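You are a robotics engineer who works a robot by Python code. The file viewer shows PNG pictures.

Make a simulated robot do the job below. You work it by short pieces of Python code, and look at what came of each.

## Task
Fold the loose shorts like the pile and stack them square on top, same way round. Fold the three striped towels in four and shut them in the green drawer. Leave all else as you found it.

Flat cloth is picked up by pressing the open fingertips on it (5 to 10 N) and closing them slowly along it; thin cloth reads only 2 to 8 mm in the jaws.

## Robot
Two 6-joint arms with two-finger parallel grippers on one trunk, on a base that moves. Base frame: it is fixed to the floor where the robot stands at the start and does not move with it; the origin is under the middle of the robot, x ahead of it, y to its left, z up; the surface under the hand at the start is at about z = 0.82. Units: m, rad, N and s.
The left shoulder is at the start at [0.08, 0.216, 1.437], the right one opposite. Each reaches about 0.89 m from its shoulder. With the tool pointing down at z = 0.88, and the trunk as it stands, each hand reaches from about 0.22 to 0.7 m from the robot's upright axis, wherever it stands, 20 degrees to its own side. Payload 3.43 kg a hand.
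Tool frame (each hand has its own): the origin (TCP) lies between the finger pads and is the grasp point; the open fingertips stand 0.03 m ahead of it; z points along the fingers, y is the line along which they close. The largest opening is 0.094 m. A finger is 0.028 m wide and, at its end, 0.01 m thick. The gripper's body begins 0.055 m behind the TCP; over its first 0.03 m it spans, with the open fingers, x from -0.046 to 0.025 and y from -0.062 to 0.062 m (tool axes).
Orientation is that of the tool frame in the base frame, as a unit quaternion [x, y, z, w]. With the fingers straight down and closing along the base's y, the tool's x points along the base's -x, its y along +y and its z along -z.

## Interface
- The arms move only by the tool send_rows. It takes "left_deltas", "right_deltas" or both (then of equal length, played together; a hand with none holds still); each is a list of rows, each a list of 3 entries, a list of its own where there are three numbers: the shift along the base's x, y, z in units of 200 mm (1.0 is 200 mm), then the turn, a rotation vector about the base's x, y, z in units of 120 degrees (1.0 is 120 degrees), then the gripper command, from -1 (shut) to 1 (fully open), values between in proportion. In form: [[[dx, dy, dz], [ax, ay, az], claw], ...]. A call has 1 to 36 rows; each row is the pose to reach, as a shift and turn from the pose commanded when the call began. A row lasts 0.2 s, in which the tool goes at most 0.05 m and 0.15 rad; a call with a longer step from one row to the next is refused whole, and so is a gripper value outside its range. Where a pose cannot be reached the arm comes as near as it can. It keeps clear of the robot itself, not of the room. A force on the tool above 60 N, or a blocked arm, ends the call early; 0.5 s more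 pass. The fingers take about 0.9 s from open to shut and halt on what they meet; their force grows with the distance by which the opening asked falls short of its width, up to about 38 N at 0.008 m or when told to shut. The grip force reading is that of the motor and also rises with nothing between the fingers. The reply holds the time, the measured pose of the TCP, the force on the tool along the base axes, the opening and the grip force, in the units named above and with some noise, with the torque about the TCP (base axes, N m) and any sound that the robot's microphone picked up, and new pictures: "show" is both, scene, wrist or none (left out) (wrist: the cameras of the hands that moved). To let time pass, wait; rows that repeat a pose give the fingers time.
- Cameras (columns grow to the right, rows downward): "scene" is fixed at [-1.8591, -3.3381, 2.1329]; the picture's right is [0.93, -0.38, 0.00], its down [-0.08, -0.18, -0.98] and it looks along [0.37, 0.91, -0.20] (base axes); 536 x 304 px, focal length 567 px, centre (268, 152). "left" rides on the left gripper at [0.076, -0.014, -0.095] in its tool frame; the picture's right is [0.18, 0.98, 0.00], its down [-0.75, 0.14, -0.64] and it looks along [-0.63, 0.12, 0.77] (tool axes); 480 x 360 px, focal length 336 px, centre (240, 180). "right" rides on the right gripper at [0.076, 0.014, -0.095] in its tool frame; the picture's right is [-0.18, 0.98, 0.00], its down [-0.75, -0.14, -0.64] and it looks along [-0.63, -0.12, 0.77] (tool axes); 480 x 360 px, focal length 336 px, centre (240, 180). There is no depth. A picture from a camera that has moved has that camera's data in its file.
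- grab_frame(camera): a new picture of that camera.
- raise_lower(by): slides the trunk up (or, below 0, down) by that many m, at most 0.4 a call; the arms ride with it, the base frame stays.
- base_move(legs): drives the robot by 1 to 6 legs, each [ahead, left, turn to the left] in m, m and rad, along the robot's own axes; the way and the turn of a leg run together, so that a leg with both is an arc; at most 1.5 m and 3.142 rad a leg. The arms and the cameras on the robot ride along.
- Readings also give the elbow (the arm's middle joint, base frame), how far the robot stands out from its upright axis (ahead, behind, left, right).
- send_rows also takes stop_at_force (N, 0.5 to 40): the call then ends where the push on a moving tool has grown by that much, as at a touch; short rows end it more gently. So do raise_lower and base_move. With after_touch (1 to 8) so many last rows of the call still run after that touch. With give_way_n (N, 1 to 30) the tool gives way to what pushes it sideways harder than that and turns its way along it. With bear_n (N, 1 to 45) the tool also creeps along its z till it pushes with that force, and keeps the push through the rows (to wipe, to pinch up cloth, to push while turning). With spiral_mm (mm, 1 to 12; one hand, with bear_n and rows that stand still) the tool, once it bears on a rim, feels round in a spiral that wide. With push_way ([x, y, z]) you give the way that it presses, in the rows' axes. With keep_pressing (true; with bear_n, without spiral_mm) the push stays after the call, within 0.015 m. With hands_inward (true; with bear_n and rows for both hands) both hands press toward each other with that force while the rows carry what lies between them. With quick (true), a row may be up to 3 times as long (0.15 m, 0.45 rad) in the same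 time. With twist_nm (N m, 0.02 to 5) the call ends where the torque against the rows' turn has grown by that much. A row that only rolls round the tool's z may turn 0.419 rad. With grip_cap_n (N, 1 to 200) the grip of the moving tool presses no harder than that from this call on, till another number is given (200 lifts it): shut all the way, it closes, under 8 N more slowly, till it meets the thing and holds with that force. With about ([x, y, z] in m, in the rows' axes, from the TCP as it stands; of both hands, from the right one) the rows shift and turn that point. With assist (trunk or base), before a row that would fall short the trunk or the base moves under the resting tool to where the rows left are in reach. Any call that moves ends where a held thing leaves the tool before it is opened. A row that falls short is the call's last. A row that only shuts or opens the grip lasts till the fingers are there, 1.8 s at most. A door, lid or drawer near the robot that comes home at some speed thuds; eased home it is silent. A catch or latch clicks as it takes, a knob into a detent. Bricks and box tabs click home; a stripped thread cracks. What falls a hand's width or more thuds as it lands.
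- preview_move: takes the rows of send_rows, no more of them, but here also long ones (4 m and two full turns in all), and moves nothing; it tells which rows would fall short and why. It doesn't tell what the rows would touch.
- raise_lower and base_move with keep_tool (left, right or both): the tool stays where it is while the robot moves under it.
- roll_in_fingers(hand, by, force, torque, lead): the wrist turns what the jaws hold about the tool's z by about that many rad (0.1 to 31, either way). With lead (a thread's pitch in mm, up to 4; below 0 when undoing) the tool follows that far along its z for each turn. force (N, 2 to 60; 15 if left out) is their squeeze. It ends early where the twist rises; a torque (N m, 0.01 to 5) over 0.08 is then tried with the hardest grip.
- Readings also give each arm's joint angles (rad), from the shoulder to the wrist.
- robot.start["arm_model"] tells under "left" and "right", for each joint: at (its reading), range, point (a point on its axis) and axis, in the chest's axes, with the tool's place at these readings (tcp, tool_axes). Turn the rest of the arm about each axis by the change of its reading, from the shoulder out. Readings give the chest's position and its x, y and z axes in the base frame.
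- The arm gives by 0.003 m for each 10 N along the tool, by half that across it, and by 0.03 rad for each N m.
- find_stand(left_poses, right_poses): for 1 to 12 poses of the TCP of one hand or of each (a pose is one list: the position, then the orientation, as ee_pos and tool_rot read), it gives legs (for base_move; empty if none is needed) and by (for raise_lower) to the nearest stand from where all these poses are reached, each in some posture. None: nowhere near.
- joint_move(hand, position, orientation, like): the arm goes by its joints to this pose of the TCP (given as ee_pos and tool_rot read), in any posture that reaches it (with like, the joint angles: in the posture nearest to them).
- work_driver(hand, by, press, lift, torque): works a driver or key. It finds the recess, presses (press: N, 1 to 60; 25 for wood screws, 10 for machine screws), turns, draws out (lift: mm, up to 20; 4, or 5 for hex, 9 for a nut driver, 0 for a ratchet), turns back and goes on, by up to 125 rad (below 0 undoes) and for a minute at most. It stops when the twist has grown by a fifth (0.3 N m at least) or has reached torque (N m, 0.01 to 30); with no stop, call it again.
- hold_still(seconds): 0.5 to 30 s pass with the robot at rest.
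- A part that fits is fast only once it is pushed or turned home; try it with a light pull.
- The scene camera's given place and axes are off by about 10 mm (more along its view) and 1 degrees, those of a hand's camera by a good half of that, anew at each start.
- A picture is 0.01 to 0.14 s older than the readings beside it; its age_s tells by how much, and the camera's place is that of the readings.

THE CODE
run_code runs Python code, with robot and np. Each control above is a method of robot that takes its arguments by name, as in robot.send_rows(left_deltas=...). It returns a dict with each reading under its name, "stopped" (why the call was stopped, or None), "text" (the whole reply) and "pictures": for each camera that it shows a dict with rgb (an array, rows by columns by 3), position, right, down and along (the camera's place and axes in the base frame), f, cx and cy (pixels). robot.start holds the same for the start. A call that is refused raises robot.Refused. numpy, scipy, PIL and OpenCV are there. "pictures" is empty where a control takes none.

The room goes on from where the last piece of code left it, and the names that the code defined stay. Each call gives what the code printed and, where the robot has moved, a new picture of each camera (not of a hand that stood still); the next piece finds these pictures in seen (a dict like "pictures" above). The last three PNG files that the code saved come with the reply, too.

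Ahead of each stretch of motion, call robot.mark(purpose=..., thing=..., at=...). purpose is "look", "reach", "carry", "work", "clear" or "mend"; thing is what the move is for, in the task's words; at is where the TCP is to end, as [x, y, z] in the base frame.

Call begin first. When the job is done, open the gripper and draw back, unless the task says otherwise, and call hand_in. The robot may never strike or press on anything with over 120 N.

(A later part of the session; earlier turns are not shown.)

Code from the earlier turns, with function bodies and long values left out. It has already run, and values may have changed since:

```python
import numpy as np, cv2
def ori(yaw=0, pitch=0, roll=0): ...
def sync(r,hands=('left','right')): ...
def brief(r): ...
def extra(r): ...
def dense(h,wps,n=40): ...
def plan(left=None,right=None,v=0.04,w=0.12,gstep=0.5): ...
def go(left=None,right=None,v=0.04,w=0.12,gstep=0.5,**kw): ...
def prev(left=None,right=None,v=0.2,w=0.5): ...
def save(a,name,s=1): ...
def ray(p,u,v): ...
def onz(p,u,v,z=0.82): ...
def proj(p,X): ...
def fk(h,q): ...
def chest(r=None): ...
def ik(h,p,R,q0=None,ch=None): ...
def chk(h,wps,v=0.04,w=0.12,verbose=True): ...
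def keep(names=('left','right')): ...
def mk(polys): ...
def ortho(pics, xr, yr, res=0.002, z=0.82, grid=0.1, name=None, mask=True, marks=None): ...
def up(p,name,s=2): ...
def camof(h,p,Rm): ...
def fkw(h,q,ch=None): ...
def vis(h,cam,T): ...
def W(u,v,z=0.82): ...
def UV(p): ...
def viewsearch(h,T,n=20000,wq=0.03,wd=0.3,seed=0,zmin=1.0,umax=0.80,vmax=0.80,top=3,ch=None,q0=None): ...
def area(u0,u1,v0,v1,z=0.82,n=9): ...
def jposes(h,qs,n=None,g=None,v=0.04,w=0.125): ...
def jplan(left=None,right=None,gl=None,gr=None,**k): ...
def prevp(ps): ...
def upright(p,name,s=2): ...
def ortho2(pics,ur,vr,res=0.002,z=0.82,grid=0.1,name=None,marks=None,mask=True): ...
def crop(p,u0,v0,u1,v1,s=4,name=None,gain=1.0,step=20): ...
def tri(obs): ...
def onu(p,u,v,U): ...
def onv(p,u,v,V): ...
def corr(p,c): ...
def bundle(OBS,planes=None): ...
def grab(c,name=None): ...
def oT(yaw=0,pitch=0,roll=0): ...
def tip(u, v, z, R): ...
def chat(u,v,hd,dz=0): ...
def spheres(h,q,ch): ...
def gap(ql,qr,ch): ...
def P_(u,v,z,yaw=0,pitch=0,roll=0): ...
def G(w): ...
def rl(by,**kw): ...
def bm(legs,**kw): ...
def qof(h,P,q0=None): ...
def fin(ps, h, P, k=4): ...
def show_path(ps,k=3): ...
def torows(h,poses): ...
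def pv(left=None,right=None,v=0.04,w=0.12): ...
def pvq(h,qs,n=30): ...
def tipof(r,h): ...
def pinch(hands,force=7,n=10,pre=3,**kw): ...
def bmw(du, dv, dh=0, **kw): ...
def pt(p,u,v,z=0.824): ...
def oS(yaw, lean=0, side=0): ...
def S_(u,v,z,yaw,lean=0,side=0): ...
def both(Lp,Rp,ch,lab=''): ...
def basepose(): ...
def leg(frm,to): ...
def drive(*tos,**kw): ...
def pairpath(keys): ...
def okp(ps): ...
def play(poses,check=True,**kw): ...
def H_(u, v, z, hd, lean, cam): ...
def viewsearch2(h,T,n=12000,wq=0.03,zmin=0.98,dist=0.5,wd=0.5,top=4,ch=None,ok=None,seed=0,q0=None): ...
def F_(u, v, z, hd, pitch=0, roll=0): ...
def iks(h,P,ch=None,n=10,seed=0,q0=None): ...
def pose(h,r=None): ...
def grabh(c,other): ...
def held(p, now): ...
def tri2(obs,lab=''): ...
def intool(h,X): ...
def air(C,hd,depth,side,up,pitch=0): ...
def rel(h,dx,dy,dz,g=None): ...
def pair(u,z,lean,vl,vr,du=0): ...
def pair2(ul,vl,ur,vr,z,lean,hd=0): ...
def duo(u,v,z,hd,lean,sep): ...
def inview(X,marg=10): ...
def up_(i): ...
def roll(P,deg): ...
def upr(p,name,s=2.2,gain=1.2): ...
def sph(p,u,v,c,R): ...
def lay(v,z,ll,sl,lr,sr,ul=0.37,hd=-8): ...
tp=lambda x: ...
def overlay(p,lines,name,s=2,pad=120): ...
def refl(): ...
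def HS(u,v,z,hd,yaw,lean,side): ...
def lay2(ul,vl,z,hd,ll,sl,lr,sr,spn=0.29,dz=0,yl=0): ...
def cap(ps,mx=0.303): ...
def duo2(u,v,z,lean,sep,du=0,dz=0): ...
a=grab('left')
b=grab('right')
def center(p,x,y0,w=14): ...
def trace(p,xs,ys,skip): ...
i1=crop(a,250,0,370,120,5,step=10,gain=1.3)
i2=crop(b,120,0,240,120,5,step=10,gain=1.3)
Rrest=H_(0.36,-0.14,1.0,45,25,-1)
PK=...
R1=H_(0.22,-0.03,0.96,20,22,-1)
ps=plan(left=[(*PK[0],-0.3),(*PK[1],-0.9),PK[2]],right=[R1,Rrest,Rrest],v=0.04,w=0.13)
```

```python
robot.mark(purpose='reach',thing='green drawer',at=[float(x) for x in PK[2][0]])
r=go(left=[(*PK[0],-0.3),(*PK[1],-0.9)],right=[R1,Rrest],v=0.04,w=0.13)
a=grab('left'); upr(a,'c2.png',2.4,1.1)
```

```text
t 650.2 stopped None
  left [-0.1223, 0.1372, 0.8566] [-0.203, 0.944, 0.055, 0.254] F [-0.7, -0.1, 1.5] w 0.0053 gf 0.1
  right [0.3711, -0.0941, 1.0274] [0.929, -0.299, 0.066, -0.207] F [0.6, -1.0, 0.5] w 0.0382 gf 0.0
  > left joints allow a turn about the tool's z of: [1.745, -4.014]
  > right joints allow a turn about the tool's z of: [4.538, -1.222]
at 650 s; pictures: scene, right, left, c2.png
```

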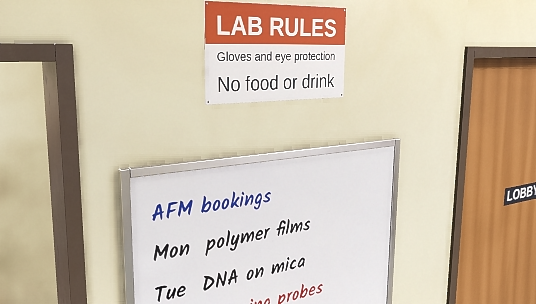

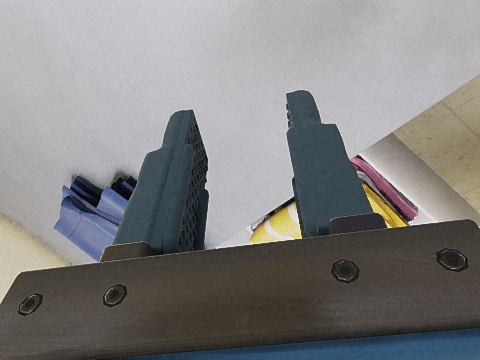

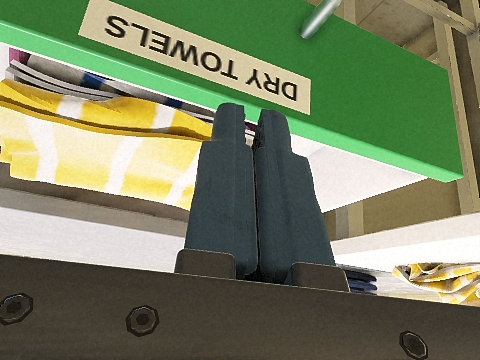

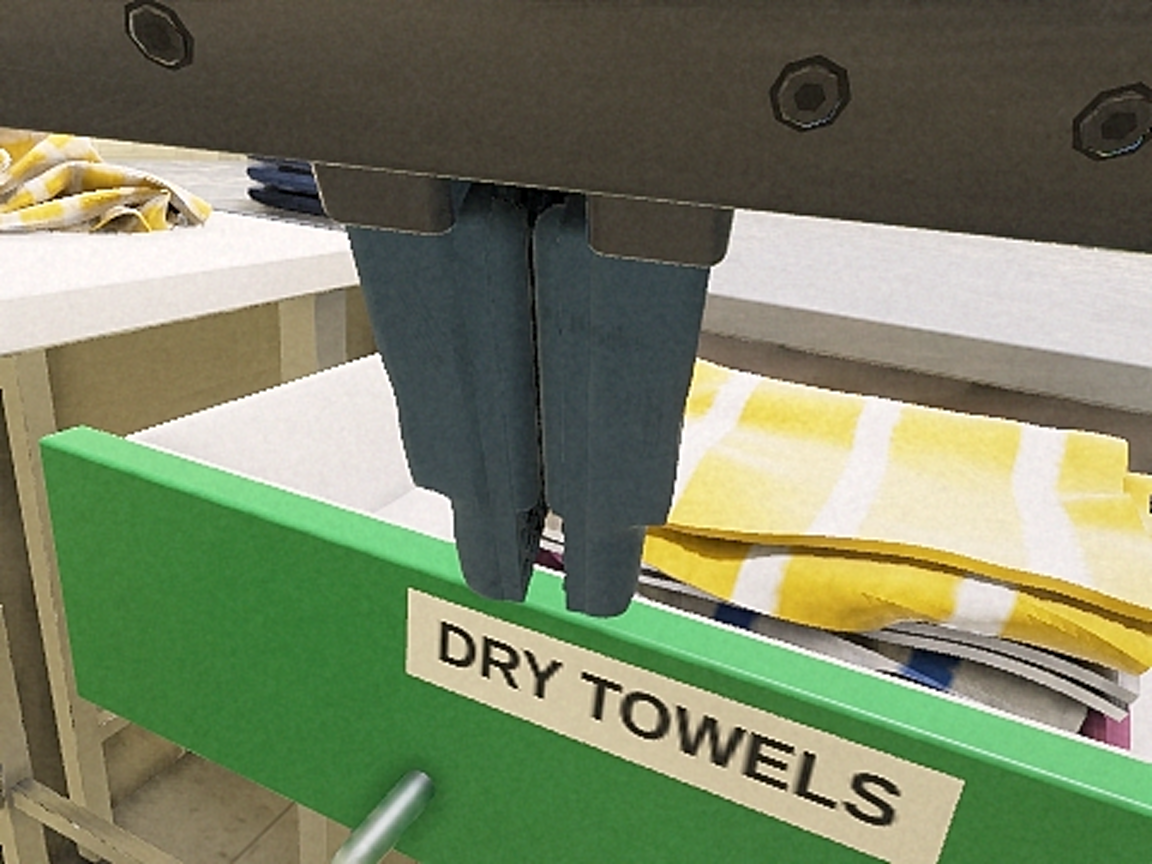

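```python
im=np.asarray(a['rgb'])[30:200,0:230][::-1,::-1]; im=cv2.resize(im,None,fx=6,fy=6,interpolation=cv2.INTER_CUBIC); save(np.clip(255*(im/255.)**1.3,0,255).astype(np.uint8),'c.png')
b=grab('right'); crop(b,330,130,440,240,7,'c2.png',gain=1.1)
```

```text
at 650 s; pictures: c.png, c2.png
```

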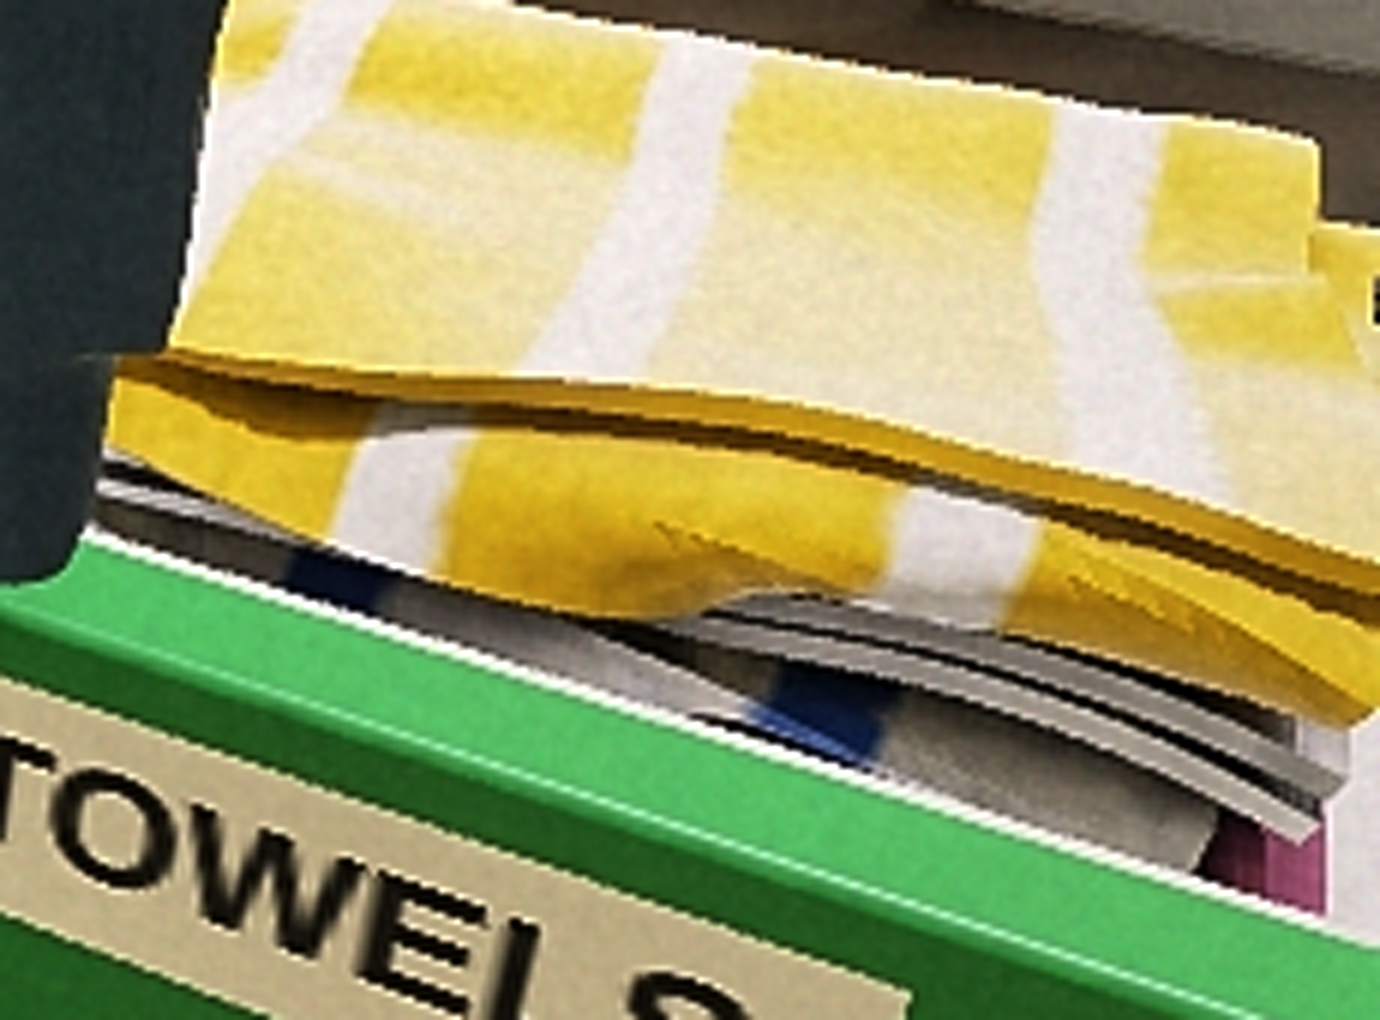

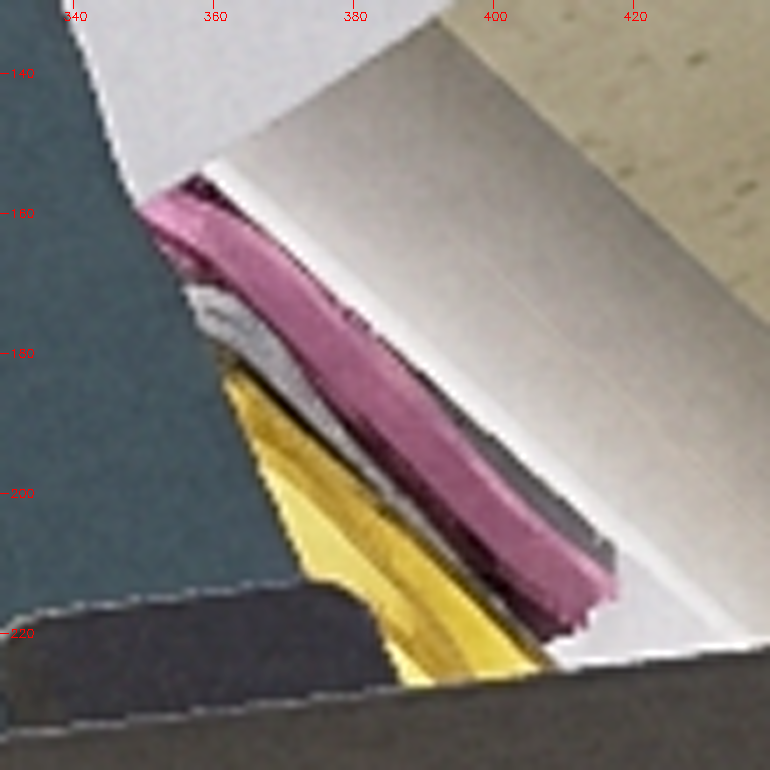

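```python
r=go(left=[PK[2]],v=0.025,quiet=True)
robot.mark(purpose='work',thing='green drawer',at=[float(x) for x in PK[4][0]])
Pm=P_(0.205,0.15,0.76,15,-47)
r=go(left=[P_(-0.06,0.15,0.76,15,-42),PK[3],Pm],v=[0.008,0.018,0.018]); print(tipof(r,'left'))
print([l for l in r['text'].split('\n') if 'sound' in l or 'heard' in l or 'micro' in l])
```

```text
t 656.0 stopped None
  left [0.1561, 0.1708, 0.7801] [-0.194, 0.898, 0.085, 0.386] F [-12.0, 1.9, 0.7] w 0.0042 gf 0.0
  right [0.3694, -0.0933, 1.0284] [0.929, -0.3, 0.068, -0.207] F [1.2, -0.7, -0.3] w 0.0382 gf 0.1
  > left joints allow a turn about the tool's z of: [2.269, -3.665]
[0.202  0.1499 0.7595]
[]
at 656 s; pictures: scene, left
```

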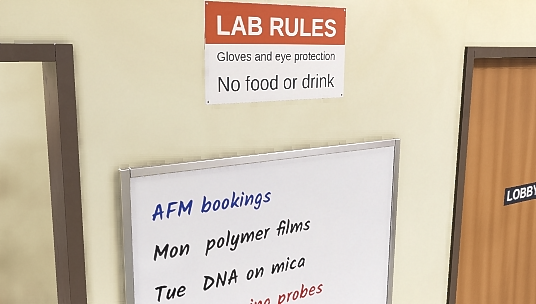

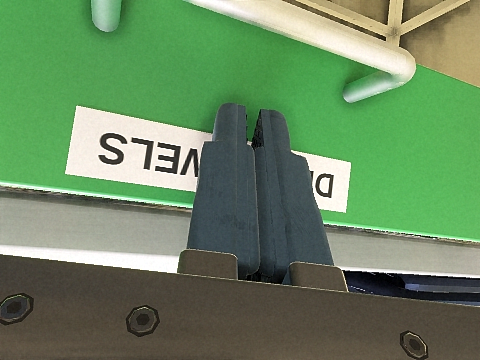

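```python
r=go(left=[P_(0.246,0.15,0.76,15,-47)],v=0.004,stop_at_force=10); print(tipof(r,'left')); print(r['text'][:1500])
a=grab('left'); upr(a,'c2.png',2.0,1.1)
```

```text
t 658.9 stopped stopped in row 11 (left hand): the force on the tool changed by as much as was asked; the commanded pose now lies on the row's line, as far along as the tool got
  left [0.1897, 0.1763, 0.7801] [-0.195, 0.898, 0.085, 0.386] F [-6.1, 2.2, 1.3] w 0.0044 gf 0.0
  right [0.37, -0.0941, 1.0285] [0.928, -0.301, 0.068, -0.207] F [1.0, -1.0, 0.1] w 0.0382 gf 0.1
  > left joints allow a turn about the tool's z of: [2.269, -3.665]
  > heard: thud
  > stopped in row 11 (left hand): the force on the tool changed by as much as was asked; the commanded pose now lies on the row's line, as far along as the tool got
[0.2361 0.1501 0.7595]
clock: 658.9
left_ee_pos: [0.1897, 0.1763, 0.7801]
left_tool_rot: [-0.195, 0.898, 0.085, 0.386]
left_force: [-6.1, 2.2, 1.3]
left_moment: [-0.28, 0.45, -0.13]
left_width: 0.0044
left_grip_force: 0.0
left_joint angles: [-0.351, 0.178, 0.0, 1.101, 0.476, -0.546, -0.654]
left_elbow: [-0.156, -0.089, 1.048]
right_ee_pos: [0.37, -0.0941, 1.0285]
right_tool_rot: [0.928, -0.301, 0.068, -0.207]
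right_force: [1.0, -1.0, 0.1]
right_moment: [-0.24, 0.14, 0.01]
right_width: 0.0382
right_grip_force: 0.1
right_joint angles: [0.265, -0.157, 0.0, 2.44, 0.042, -1.847, -1.646]
right_elbow: [0.145, -0.363, 1.034]
left joints allow a turn about the tool's z of: [2.269, -3.665]
trunk travel left (down, up): [-0.729, 0.111]
robot x, y, heading: [-0.0735, -0.3273, 1.111]
stands out: [0.6, 0.36, 0.36, 0.39]
chest position: [-0.0718, -0.3254, 1.3978]
chest axes: [[0.4394, 0.8983, 0.0006], [-0.8983, 0.4394, -0.0011], [-0.0013, -0.0001, 1.0]]
heard: thud
stopped in row 11 (left hand): the force on the tool changed by as much as was asked; the commanded pose now lies on the row's line, as far along as the tool got
at 659 s; pictures: scene, left, c2.png
```

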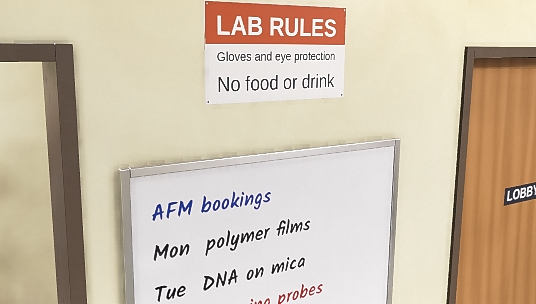

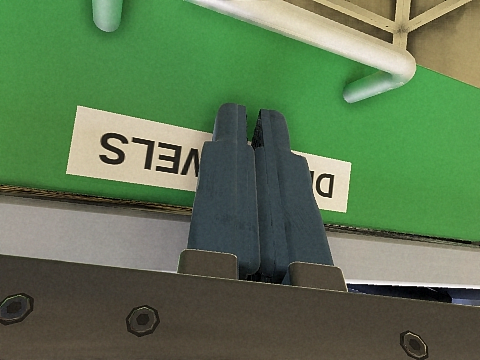

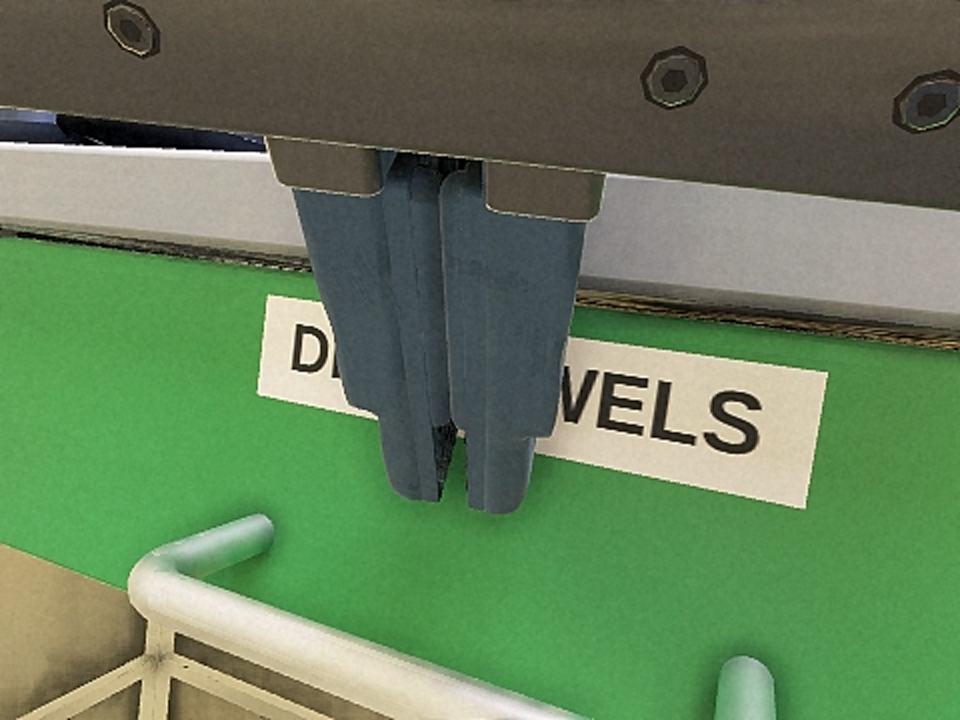

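```python
a1=a
K1=P_(0.12,0.16,0.81,20,-35); K2=P_(0.10,0.22,1.02,40,-22)
for P in(K1,K2): both(P,Rrest,chest())
robot.mark(purpose='clear',thing='green drawer',at=[float(x) for x in K2[0]])
r=go(left=[P_(0.20,0.15,0.765,15,-46),(*K1,0.2),(*K2,1)],right=[(*Rrest,0.2),(*Rrest,0.6),(*Rrest,1)],v=0.035)
a=grab('left'); upr(a,'c2.png',2.2,1.1)
```

```text
| l e0.000 m0.94 [-0.19 -0.04  1.63  0.27 -1.03 -0.49] | r e0.000 m0.14 [ 0.26 -0.15  2.43  0.04 -1.84 -1.64] gap 0.314
 | l e0.000 m0.11 [-0.17  0.28  1.99  0.03 -1.89 -0.07] | r e0.000 m0.14 [ 0.26 -0.15  2.43  0.04 -1.84 -1.64] gap 0.314
t 662.4 stopped None
  left [0.0593, 0.2239, 1.0487] [-0.402, 0.894, 0.077, 0.18] F [-1.6, -0.7, -0.9] w 0.0941 gf 0.0
  right [0.3716, -0.0937, 1.0276] [0.929, -0.3, 0.067, -0.207] F [0.0, -1.8, -0.8] w 0.0941 gf 0.0
  > left joints allow a turn about the tool's z of: [2.793, -2.967]
  > right joints allow a turn about the tool's z of: [4.538, -1.222]
at 662 s; pictures: scene, right, left, c2.png
```

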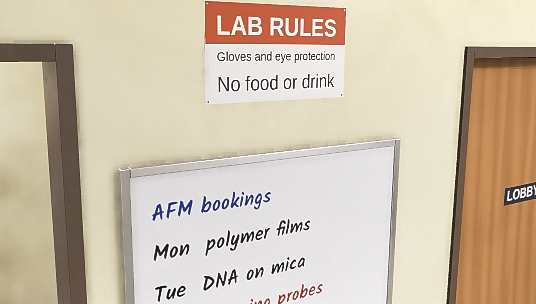

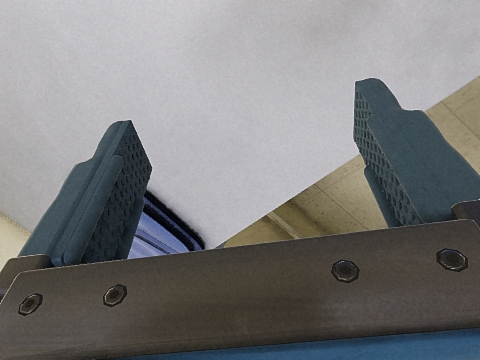

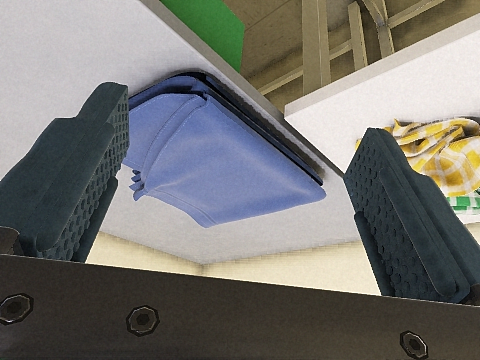

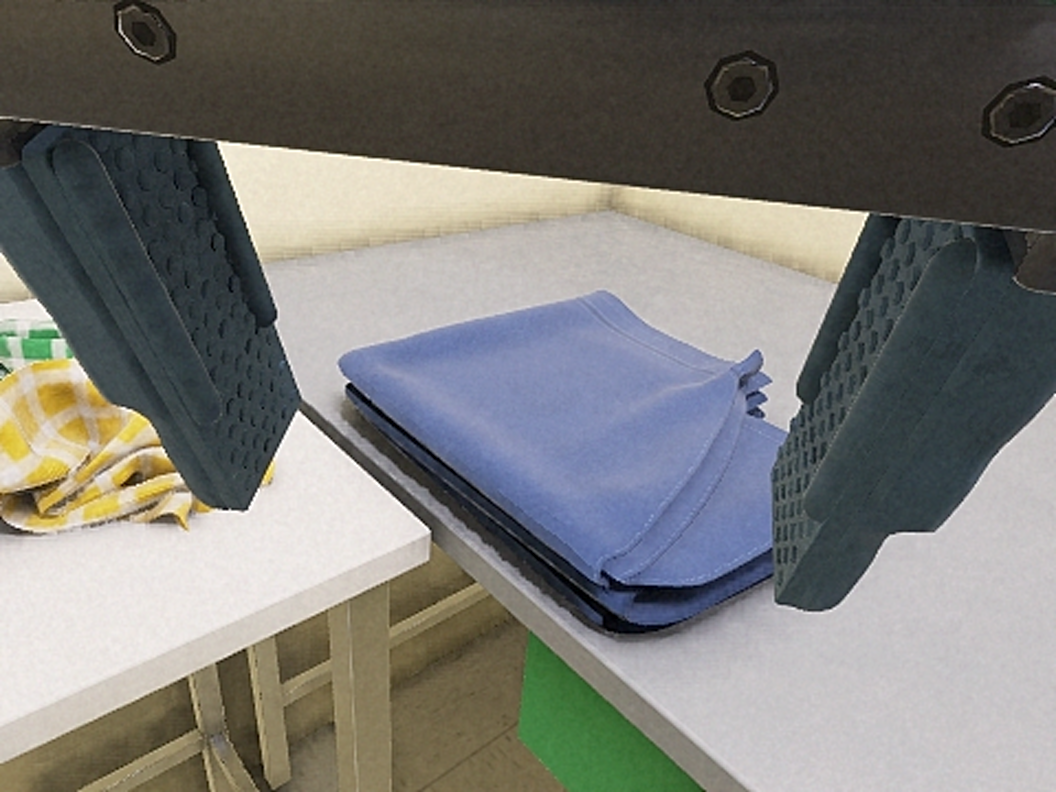

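```python
print(onv(a,245,25,0.353),onv(a,240,70,0.353))
print(onu(a,245,25,0.246))
ortho2([a],(0.15,0.62),(0.2,0.66),0.0007,0.86,0.05,'o.png')
```

```text
[0.247 0.353 0.697] [0.247 0.353 0.782]
[0.246 0.352 0.699]
at 662 s; pictures: o.png
```

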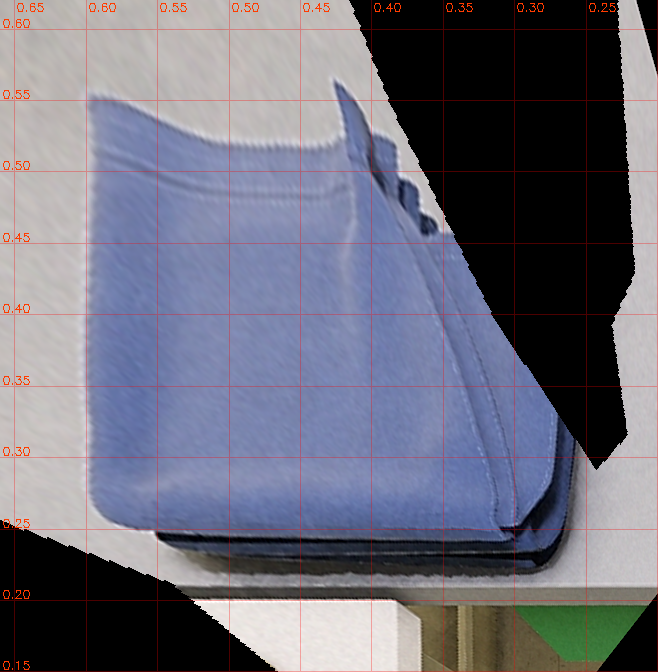

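Request:
hand_in()

```text
Handed in.
```

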